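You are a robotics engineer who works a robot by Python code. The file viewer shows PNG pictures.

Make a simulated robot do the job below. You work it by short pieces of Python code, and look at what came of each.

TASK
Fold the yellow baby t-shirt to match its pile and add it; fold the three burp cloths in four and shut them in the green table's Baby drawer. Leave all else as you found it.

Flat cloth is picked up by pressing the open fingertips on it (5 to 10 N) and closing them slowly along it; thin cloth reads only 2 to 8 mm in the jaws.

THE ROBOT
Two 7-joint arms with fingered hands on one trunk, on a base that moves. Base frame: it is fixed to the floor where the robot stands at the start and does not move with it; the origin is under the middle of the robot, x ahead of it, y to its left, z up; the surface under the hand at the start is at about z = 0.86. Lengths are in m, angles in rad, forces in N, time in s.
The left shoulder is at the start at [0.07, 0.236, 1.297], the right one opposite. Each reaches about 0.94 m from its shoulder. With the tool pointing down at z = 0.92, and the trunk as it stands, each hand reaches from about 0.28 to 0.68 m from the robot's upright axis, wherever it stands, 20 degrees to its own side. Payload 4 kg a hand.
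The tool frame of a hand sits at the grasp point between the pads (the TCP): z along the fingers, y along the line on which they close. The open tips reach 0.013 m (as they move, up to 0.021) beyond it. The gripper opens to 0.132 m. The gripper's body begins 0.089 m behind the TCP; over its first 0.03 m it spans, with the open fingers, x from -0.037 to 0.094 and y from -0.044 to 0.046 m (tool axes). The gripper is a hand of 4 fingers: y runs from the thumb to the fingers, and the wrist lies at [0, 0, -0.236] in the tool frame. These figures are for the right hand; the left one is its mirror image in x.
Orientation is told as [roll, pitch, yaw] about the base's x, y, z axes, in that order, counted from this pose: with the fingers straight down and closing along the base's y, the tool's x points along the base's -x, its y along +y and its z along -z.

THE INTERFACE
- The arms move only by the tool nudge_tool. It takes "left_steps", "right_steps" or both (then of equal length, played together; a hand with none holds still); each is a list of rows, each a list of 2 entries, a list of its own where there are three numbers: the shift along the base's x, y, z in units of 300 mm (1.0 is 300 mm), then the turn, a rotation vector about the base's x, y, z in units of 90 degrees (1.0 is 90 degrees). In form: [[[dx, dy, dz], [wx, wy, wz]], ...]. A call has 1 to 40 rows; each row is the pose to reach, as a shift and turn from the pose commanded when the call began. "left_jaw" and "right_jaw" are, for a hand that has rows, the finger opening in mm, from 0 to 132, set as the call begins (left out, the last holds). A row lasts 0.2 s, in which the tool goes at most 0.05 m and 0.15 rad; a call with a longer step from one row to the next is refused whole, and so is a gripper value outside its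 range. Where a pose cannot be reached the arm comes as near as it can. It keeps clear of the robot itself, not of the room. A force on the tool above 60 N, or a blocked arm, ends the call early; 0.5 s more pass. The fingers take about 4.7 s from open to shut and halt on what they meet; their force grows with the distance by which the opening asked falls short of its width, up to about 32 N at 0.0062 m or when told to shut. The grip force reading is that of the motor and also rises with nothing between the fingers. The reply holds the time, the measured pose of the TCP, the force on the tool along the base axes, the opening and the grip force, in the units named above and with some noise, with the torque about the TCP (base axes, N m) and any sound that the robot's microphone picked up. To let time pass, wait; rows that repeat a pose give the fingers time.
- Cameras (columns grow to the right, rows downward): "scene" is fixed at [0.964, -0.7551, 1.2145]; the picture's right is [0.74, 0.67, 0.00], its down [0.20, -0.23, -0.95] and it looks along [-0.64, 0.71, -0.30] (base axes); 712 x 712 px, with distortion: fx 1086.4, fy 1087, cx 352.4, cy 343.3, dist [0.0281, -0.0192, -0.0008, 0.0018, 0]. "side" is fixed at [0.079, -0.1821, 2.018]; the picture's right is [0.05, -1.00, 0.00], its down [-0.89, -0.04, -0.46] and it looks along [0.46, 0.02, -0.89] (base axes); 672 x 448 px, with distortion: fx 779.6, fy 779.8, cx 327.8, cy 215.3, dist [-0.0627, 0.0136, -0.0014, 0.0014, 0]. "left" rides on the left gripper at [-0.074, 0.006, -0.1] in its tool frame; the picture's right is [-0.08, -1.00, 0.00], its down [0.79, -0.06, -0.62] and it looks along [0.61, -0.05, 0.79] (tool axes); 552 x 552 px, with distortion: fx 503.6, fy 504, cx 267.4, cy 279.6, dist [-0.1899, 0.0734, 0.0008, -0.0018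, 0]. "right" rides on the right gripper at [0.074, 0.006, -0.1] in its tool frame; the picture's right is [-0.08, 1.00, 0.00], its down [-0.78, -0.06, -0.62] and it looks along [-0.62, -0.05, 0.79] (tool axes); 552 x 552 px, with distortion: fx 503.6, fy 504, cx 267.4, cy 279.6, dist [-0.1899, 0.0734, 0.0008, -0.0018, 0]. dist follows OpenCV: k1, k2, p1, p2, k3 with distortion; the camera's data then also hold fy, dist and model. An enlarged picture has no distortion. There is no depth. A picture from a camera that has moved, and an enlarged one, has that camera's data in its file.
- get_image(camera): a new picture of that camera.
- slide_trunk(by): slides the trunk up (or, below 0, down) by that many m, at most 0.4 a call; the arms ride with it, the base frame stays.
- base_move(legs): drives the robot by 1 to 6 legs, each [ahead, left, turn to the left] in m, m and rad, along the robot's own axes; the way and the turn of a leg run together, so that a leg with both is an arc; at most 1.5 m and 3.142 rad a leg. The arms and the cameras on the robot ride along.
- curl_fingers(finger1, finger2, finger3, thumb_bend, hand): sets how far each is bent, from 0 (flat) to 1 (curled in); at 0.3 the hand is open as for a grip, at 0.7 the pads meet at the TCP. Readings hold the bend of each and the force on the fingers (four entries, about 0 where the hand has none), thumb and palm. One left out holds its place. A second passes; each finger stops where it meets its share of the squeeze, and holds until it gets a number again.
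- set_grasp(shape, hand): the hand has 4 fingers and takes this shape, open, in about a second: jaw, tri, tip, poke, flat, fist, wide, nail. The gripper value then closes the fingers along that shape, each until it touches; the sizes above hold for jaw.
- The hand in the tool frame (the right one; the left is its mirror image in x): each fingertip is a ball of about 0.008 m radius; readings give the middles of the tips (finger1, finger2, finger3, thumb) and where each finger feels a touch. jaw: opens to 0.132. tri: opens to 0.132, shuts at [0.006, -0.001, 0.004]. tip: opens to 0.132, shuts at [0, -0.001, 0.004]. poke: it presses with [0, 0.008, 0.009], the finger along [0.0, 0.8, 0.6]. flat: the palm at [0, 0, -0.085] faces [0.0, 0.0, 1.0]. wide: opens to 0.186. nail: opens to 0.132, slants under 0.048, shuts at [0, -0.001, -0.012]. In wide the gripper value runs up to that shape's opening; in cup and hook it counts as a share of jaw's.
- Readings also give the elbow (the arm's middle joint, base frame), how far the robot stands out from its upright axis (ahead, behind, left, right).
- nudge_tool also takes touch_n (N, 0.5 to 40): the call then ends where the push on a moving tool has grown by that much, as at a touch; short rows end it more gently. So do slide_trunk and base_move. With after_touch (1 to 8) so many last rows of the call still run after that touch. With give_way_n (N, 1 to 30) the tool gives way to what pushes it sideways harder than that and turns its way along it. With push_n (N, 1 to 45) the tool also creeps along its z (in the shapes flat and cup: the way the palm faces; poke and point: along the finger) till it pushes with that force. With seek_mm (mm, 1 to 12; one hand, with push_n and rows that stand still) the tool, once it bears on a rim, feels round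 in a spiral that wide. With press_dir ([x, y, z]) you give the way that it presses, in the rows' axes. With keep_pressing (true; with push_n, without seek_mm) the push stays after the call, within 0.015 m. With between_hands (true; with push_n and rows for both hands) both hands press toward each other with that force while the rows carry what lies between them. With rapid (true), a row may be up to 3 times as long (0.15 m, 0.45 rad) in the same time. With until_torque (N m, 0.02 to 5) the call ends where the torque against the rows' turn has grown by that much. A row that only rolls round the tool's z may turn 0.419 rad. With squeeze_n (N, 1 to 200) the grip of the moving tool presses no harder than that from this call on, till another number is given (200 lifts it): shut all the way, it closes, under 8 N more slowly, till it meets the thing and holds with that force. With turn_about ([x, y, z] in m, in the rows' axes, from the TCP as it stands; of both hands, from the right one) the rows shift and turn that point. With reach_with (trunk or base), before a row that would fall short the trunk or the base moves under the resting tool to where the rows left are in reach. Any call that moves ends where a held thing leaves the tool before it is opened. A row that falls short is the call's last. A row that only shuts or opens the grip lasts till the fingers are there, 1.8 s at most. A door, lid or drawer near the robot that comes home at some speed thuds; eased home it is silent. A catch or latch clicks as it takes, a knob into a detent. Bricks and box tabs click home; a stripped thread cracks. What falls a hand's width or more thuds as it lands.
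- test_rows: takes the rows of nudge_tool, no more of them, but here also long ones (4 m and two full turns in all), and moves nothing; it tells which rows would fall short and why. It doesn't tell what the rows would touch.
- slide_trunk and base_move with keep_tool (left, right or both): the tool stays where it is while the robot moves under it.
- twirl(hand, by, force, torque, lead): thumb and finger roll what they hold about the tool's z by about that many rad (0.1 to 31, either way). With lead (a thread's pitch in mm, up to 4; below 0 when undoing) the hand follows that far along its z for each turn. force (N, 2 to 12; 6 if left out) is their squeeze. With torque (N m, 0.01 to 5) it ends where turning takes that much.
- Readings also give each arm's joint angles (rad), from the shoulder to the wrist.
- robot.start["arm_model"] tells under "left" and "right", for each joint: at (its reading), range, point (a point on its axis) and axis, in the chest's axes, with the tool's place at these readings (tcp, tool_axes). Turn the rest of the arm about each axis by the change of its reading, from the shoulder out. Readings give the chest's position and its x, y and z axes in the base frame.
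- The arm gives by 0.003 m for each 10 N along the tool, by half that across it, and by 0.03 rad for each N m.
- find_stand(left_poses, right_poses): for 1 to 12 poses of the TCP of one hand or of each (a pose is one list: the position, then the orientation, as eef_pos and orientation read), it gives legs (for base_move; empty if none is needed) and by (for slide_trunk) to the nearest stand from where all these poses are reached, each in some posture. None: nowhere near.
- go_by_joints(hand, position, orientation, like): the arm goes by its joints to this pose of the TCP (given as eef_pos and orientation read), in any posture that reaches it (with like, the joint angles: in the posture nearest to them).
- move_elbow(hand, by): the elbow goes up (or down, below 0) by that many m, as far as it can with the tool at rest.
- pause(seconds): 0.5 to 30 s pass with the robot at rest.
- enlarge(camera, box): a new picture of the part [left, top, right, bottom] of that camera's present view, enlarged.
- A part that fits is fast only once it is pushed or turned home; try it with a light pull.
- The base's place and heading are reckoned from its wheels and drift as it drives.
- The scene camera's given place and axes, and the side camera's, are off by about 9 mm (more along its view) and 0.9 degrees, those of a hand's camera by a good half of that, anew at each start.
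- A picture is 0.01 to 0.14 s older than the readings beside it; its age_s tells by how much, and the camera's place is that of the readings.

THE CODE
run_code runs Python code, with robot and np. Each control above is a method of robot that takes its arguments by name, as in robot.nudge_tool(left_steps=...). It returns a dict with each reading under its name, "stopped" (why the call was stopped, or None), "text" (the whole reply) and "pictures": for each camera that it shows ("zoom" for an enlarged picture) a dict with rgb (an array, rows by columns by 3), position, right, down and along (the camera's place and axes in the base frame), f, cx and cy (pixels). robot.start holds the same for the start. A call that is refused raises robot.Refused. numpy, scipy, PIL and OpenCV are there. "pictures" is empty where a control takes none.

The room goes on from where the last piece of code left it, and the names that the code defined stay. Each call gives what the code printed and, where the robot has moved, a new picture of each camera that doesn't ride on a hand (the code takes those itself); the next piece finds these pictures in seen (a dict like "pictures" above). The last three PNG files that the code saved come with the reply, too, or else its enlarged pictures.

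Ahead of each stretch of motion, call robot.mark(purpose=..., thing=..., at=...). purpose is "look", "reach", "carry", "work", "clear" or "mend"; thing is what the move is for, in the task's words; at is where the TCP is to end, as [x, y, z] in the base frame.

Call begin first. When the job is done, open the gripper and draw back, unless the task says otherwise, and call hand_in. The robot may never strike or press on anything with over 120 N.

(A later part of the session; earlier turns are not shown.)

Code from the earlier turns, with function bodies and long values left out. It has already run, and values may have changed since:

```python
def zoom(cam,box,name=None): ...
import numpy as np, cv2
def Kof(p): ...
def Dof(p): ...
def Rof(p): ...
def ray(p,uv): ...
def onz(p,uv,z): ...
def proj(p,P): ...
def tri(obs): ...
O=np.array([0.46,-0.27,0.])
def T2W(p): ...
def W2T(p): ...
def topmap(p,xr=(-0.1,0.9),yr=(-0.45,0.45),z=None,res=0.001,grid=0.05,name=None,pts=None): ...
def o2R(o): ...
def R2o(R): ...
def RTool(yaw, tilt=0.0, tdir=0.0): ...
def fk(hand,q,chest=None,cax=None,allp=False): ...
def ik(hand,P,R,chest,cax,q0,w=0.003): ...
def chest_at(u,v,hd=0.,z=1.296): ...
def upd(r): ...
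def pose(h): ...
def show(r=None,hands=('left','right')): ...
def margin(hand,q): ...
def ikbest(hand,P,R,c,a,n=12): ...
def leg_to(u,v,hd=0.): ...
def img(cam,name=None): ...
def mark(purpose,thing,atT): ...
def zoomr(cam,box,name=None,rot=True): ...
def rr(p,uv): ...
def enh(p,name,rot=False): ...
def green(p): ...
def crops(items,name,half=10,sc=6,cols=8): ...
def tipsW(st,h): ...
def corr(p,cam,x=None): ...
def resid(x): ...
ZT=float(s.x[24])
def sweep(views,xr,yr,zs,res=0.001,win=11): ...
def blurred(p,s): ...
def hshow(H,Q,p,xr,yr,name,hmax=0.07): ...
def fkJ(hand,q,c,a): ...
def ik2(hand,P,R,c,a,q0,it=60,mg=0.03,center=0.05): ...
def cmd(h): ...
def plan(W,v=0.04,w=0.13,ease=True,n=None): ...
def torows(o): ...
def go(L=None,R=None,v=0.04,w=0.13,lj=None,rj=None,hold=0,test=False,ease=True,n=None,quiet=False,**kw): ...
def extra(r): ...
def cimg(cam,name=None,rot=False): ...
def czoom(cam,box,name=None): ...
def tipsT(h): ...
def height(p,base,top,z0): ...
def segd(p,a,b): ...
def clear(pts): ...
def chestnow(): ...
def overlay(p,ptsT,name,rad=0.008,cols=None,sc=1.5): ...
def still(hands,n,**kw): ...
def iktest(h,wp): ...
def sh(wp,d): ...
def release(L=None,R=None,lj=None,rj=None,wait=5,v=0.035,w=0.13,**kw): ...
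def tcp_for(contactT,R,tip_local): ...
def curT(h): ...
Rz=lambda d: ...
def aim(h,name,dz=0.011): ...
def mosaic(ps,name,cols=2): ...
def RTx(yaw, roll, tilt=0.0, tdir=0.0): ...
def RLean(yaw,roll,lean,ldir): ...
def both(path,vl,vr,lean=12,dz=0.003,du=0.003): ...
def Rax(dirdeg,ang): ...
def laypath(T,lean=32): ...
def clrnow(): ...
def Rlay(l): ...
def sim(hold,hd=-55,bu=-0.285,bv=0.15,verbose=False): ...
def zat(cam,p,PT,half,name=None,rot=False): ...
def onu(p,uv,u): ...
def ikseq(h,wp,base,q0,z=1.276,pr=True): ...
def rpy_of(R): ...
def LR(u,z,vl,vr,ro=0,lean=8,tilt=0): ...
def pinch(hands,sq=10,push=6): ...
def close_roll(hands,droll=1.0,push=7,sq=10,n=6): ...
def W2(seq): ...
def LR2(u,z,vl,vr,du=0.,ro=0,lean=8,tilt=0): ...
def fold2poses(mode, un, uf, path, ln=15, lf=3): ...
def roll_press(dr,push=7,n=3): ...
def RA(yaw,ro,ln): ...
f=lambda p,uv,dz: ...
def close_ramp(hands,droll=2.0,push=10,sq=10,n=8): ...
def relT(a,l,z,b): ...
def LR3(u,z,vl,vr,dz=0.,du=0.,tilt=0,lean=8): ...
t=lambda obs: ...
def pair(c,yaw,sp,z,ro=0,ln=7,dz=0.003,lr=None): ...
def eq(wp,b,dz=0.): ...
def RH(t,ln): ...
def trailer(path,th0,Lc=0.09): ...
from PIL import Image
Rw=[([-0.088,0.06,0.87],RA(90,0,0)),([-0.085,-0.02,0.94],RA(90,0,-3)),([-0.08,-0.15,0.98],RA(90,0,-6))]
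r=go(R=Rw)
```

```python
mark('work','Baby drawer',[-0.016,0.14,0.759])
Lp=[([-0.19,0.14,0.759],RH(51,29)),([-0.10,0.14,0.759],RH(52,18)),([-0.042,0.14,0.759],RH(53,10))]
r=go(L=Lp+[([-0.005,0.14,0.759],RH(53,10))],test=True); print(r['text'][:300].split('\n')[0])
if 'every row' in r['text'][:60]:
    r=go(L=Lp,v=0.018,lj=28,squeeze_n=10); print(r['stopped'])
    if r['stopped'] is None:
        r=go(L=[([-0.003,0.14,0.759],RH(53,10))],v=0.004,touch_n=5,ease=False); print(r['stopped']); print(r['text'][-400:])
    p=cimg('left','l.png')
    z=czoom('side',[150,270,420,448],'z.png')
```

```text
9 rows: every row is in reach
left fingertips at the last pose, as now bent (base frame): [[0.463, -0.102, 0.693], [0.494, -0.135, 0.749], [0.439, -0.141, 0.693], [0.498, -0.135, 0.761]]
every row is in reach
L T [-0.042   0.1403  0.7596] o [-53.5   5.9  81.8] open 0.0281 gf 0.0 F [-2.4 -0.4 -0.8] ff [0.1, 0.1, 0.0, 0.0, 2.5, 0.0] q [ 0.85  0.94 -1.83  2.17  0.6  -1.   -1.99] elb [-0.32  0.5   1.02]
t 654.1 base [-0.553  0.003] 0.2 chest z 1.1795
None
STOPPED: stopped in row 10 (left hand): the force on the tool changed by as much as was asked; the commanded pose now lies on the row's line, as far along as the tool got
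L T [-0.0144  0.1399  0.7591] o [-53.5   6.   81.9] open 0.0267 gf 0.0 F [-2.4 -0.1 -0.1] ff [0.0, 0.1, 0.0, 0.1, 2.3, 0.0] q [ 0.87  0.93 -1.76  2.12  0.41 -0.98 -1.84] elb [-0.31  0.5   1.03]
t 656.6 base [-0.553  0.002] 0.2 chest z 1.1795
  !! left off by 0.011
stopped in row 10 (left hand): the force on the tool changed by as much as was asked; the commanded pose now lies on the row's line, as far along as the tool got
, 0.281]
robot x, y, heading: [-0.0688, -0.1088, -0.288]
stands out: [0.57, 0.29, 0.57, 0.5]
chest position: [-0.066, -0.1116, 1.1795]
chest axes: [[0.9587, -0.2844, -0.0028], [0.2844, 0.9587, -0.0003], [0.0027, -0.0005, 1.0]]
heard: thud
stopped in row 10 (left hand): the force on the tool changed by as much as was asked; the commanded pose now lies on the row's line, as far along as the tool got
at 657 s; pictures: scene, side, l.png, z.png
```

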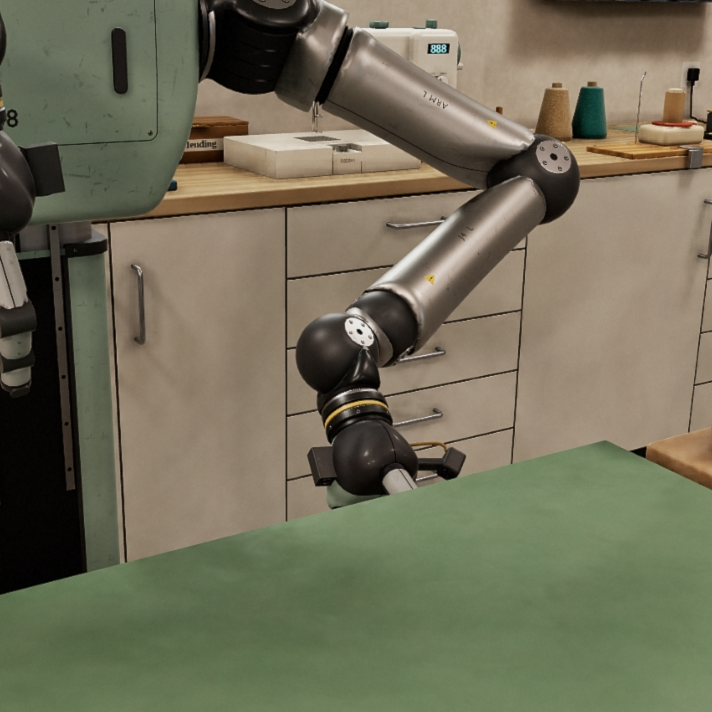

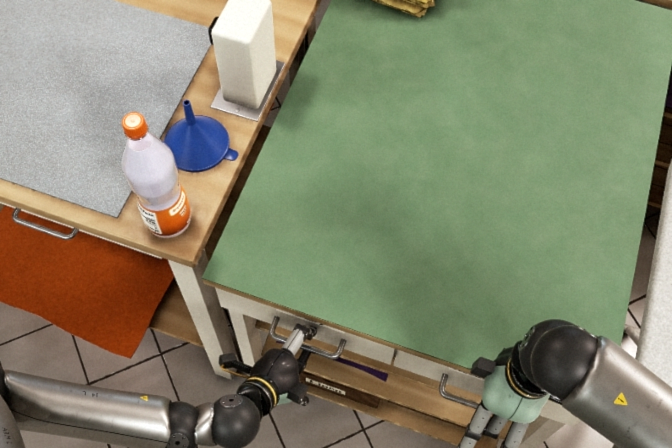

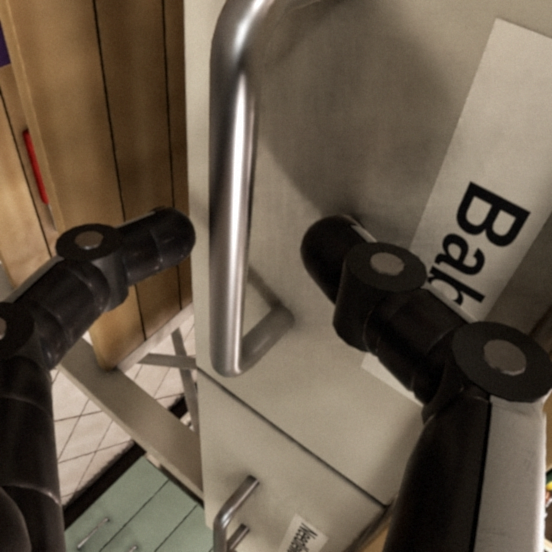

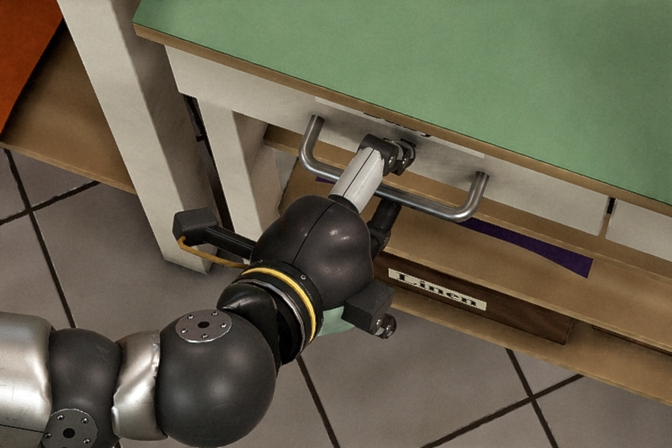

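```python
zt=W2T(pose('left')[1][:,2]+O); p0=curT('left')
mark('clear','Baby drawer',[-0.14,0.2,0.82])
Lw=[(p0-0.05*zt,RH(53,10)),([-0.14,0.2,0.82],RH(48,16))]
Rw=[([-0.09,-0.16,0.982],RA(90,0,-6)),([-0.12,-0.19,0.985],RA(90,0,-6))]
r=go(L=Lw,R=Rw,test=True); print(r['text'][:300].split('\n')[0])
if 'every row' in r['text'][:60]:
    r=go(L=Lw[:1],v=0.02); print(r['stopped'])
    r=go(L=Lw[1:],R=Rw[1:],v=0.025,lj=70,rj=70); print(r['stopped'])
    z=czoom('side',[150,270,420,448],'z.png')
    z3=czoom('side',[300,0,480,120],'z3.png')
    b=cimg('right','r.png')
```

```text
6 rows: left hand would fall short: row 6 (row 6: joint 4 at its end (1 is at the shoulder); short by 0.013 m and 0.017 rad; the last pose is in reach with the trunk moved by 0.05 m; with reach_with the robot looks for a place from which the rows are in reach)
left fingertips at the last pose, as now bent (base frame): [[0.322, 0.006, 0.747], [0.373, -0.037, 0.8], [0.3, -0.033, 0.756], [0.402, -0.045, 0.835]]
right fingertips at the last pose, as now bent (base frame): [[0.186, -0.41, 0.995], [0.269, -0.41, 0.98], [0.206, -0.368, 0.993], [0.315, -0.424, 0.982]]
left hand would fall short: row 6 (row 6: joint 4 at its end (1 is at the shoulder); short by 0.013 m and 0.017 rad; the last pose is in reach with the trunk moved by 0.05 m; with reach_with the robot looks for a place from which the rows are in reach)
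at 657 s; pictures: scene, side
```

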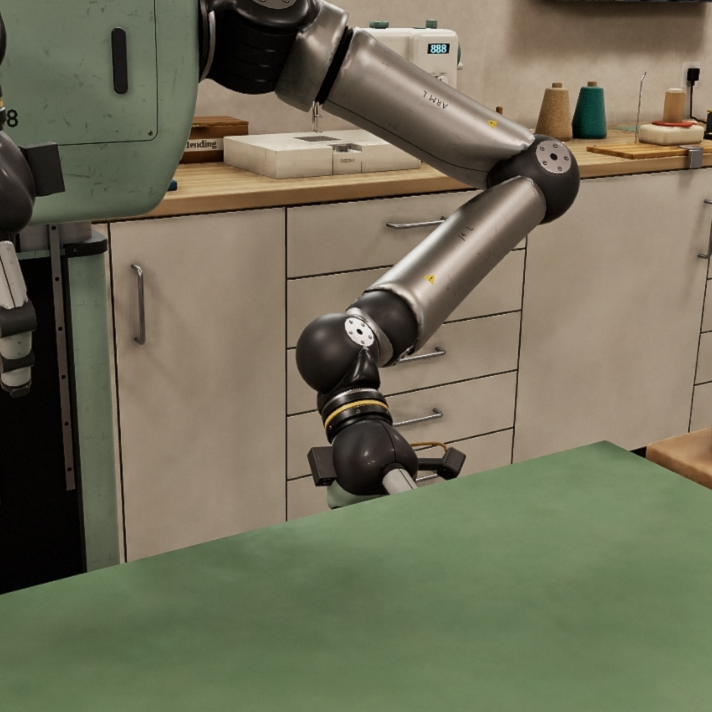

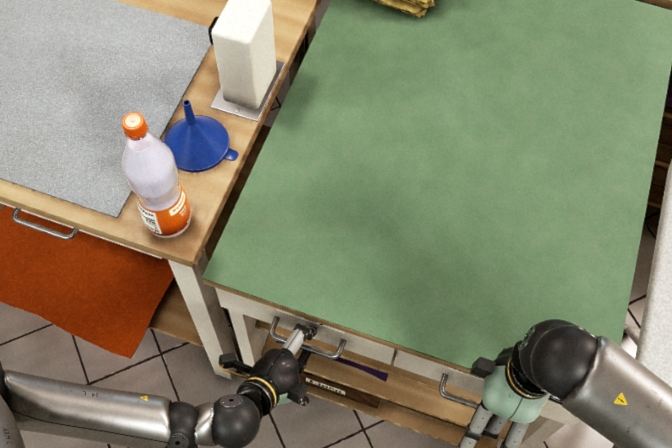

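```python
mark('clear','Baby drawer',[-0.17,0.15,0.775])
Lw=[(p0-0.035*zt,RH(53,11)),([-0.17,0.15,0.775],RH(48,27))]
r=go(L=Lw,test=True); print(r['text'][:300].split('\n')[0])
if 'every row' in r['text'][:60]:
    r=go(L=Lw[:1],v=0.02); print(r['stopped'])
    r=go(L=Lw[1:],v=0.025,lj=65); print(r['stopped'])
    z=czoom('side',[150,270,420,448],'z.png')
    z3=czoom('side',[300,0,480,120],'z3.png')
    Image.fromarray(np.hstack([robot.start['pictures']['side']['rgb'],cimg('side')['rgb']])).save('cmp.png')
```

```text
6 rows: every row is in reach
left fingertips at the last pose, as now bent (base frame): [[0.283, -0.033, 0.699], [0.329, -0.077, 0.756], [0.256, -0.068, 0.713], [0.358, -0.085, 0.79]]
every row is in reach
L T [-0.0412  0.1456  0.7804] o [-53.7   6.5  81.4] open 0.0277 gf 0.1 F [0.3 0.1 0.3] ff [0.0, 0.0, 0.0, 0.0, 0.0, 0.0] q [ 0.86  0.99 -1.78  2.23  0.51 -1.   -1.94] elb [-0.32  0.51  1.03]
t 657.8 base [-0.553  0.003] 0.2 chest z 1.1795
None
L T [-0.1704  0.1509  0.7744] o [-51.1  17.8  69.1] open 0.0644 gf 0.0 F [ 0.4 -0.5  0.2] ff [0.1, 0.0, 0.0, 0.1, 0.0, 0.0] q [ 0.71  1.28 -1.9   2.42  0.52 -0.57 -2.  ] elb [-0.41  0.56  1.08]
t 659.7 base [-0.553  0.003] 0.2 chest z 1.1795
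None
at 660 s; pictures: scene, side, z.png, z3.png, cmp.png
```

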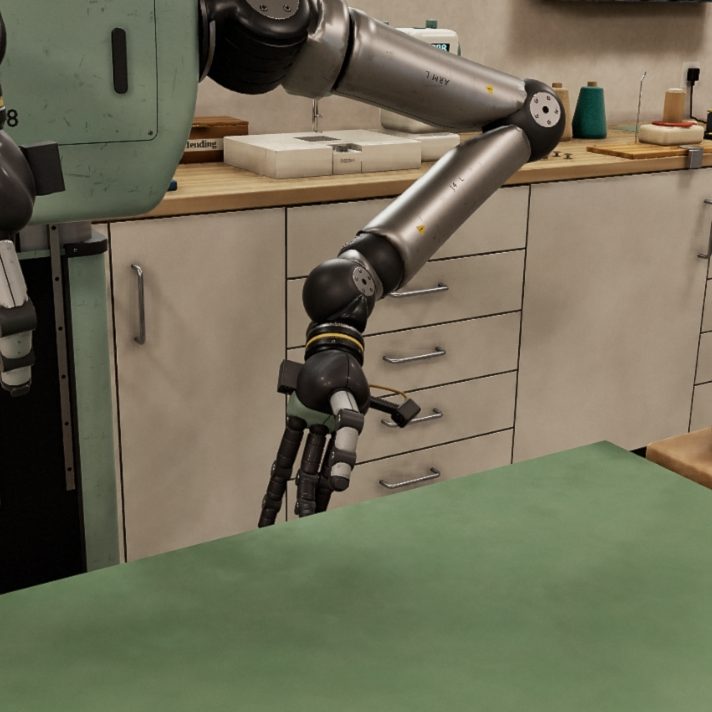

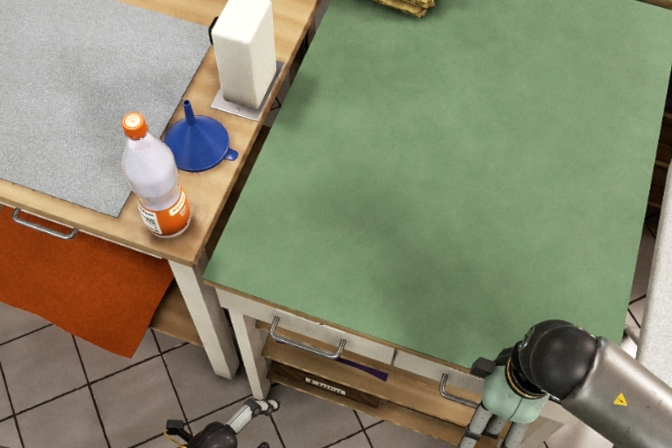

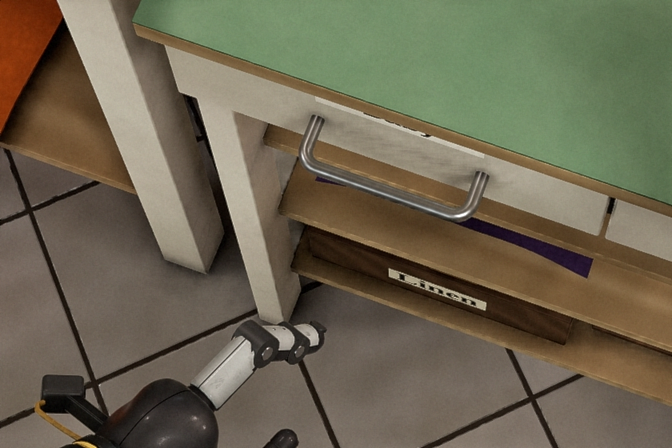

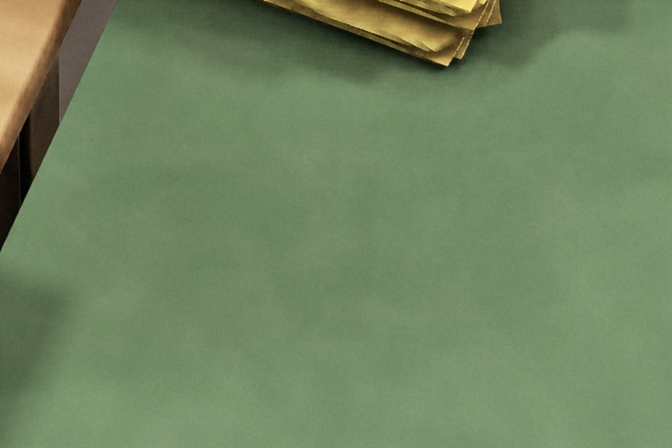

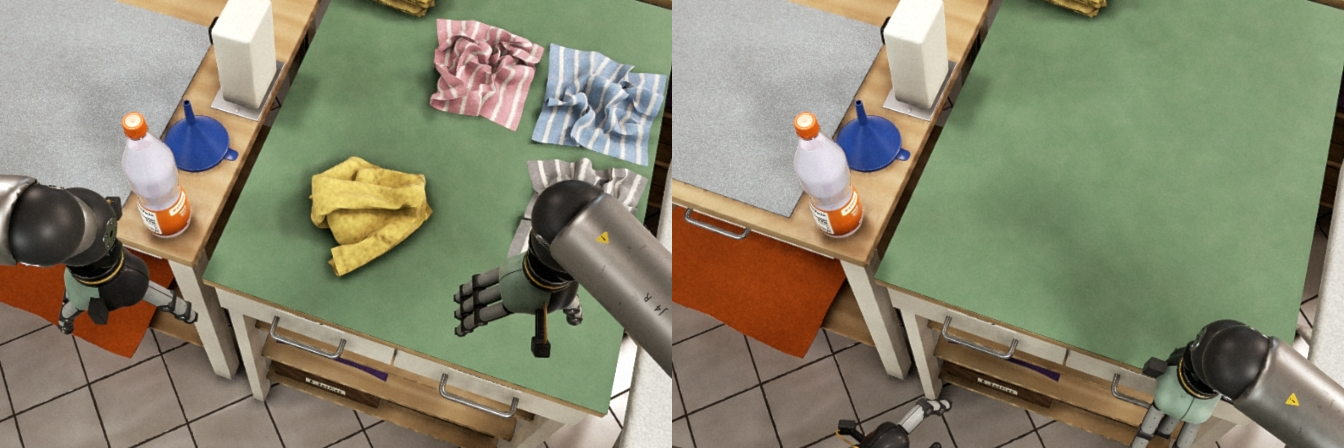

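Request:
hand_in()

```text
Handed in.
```

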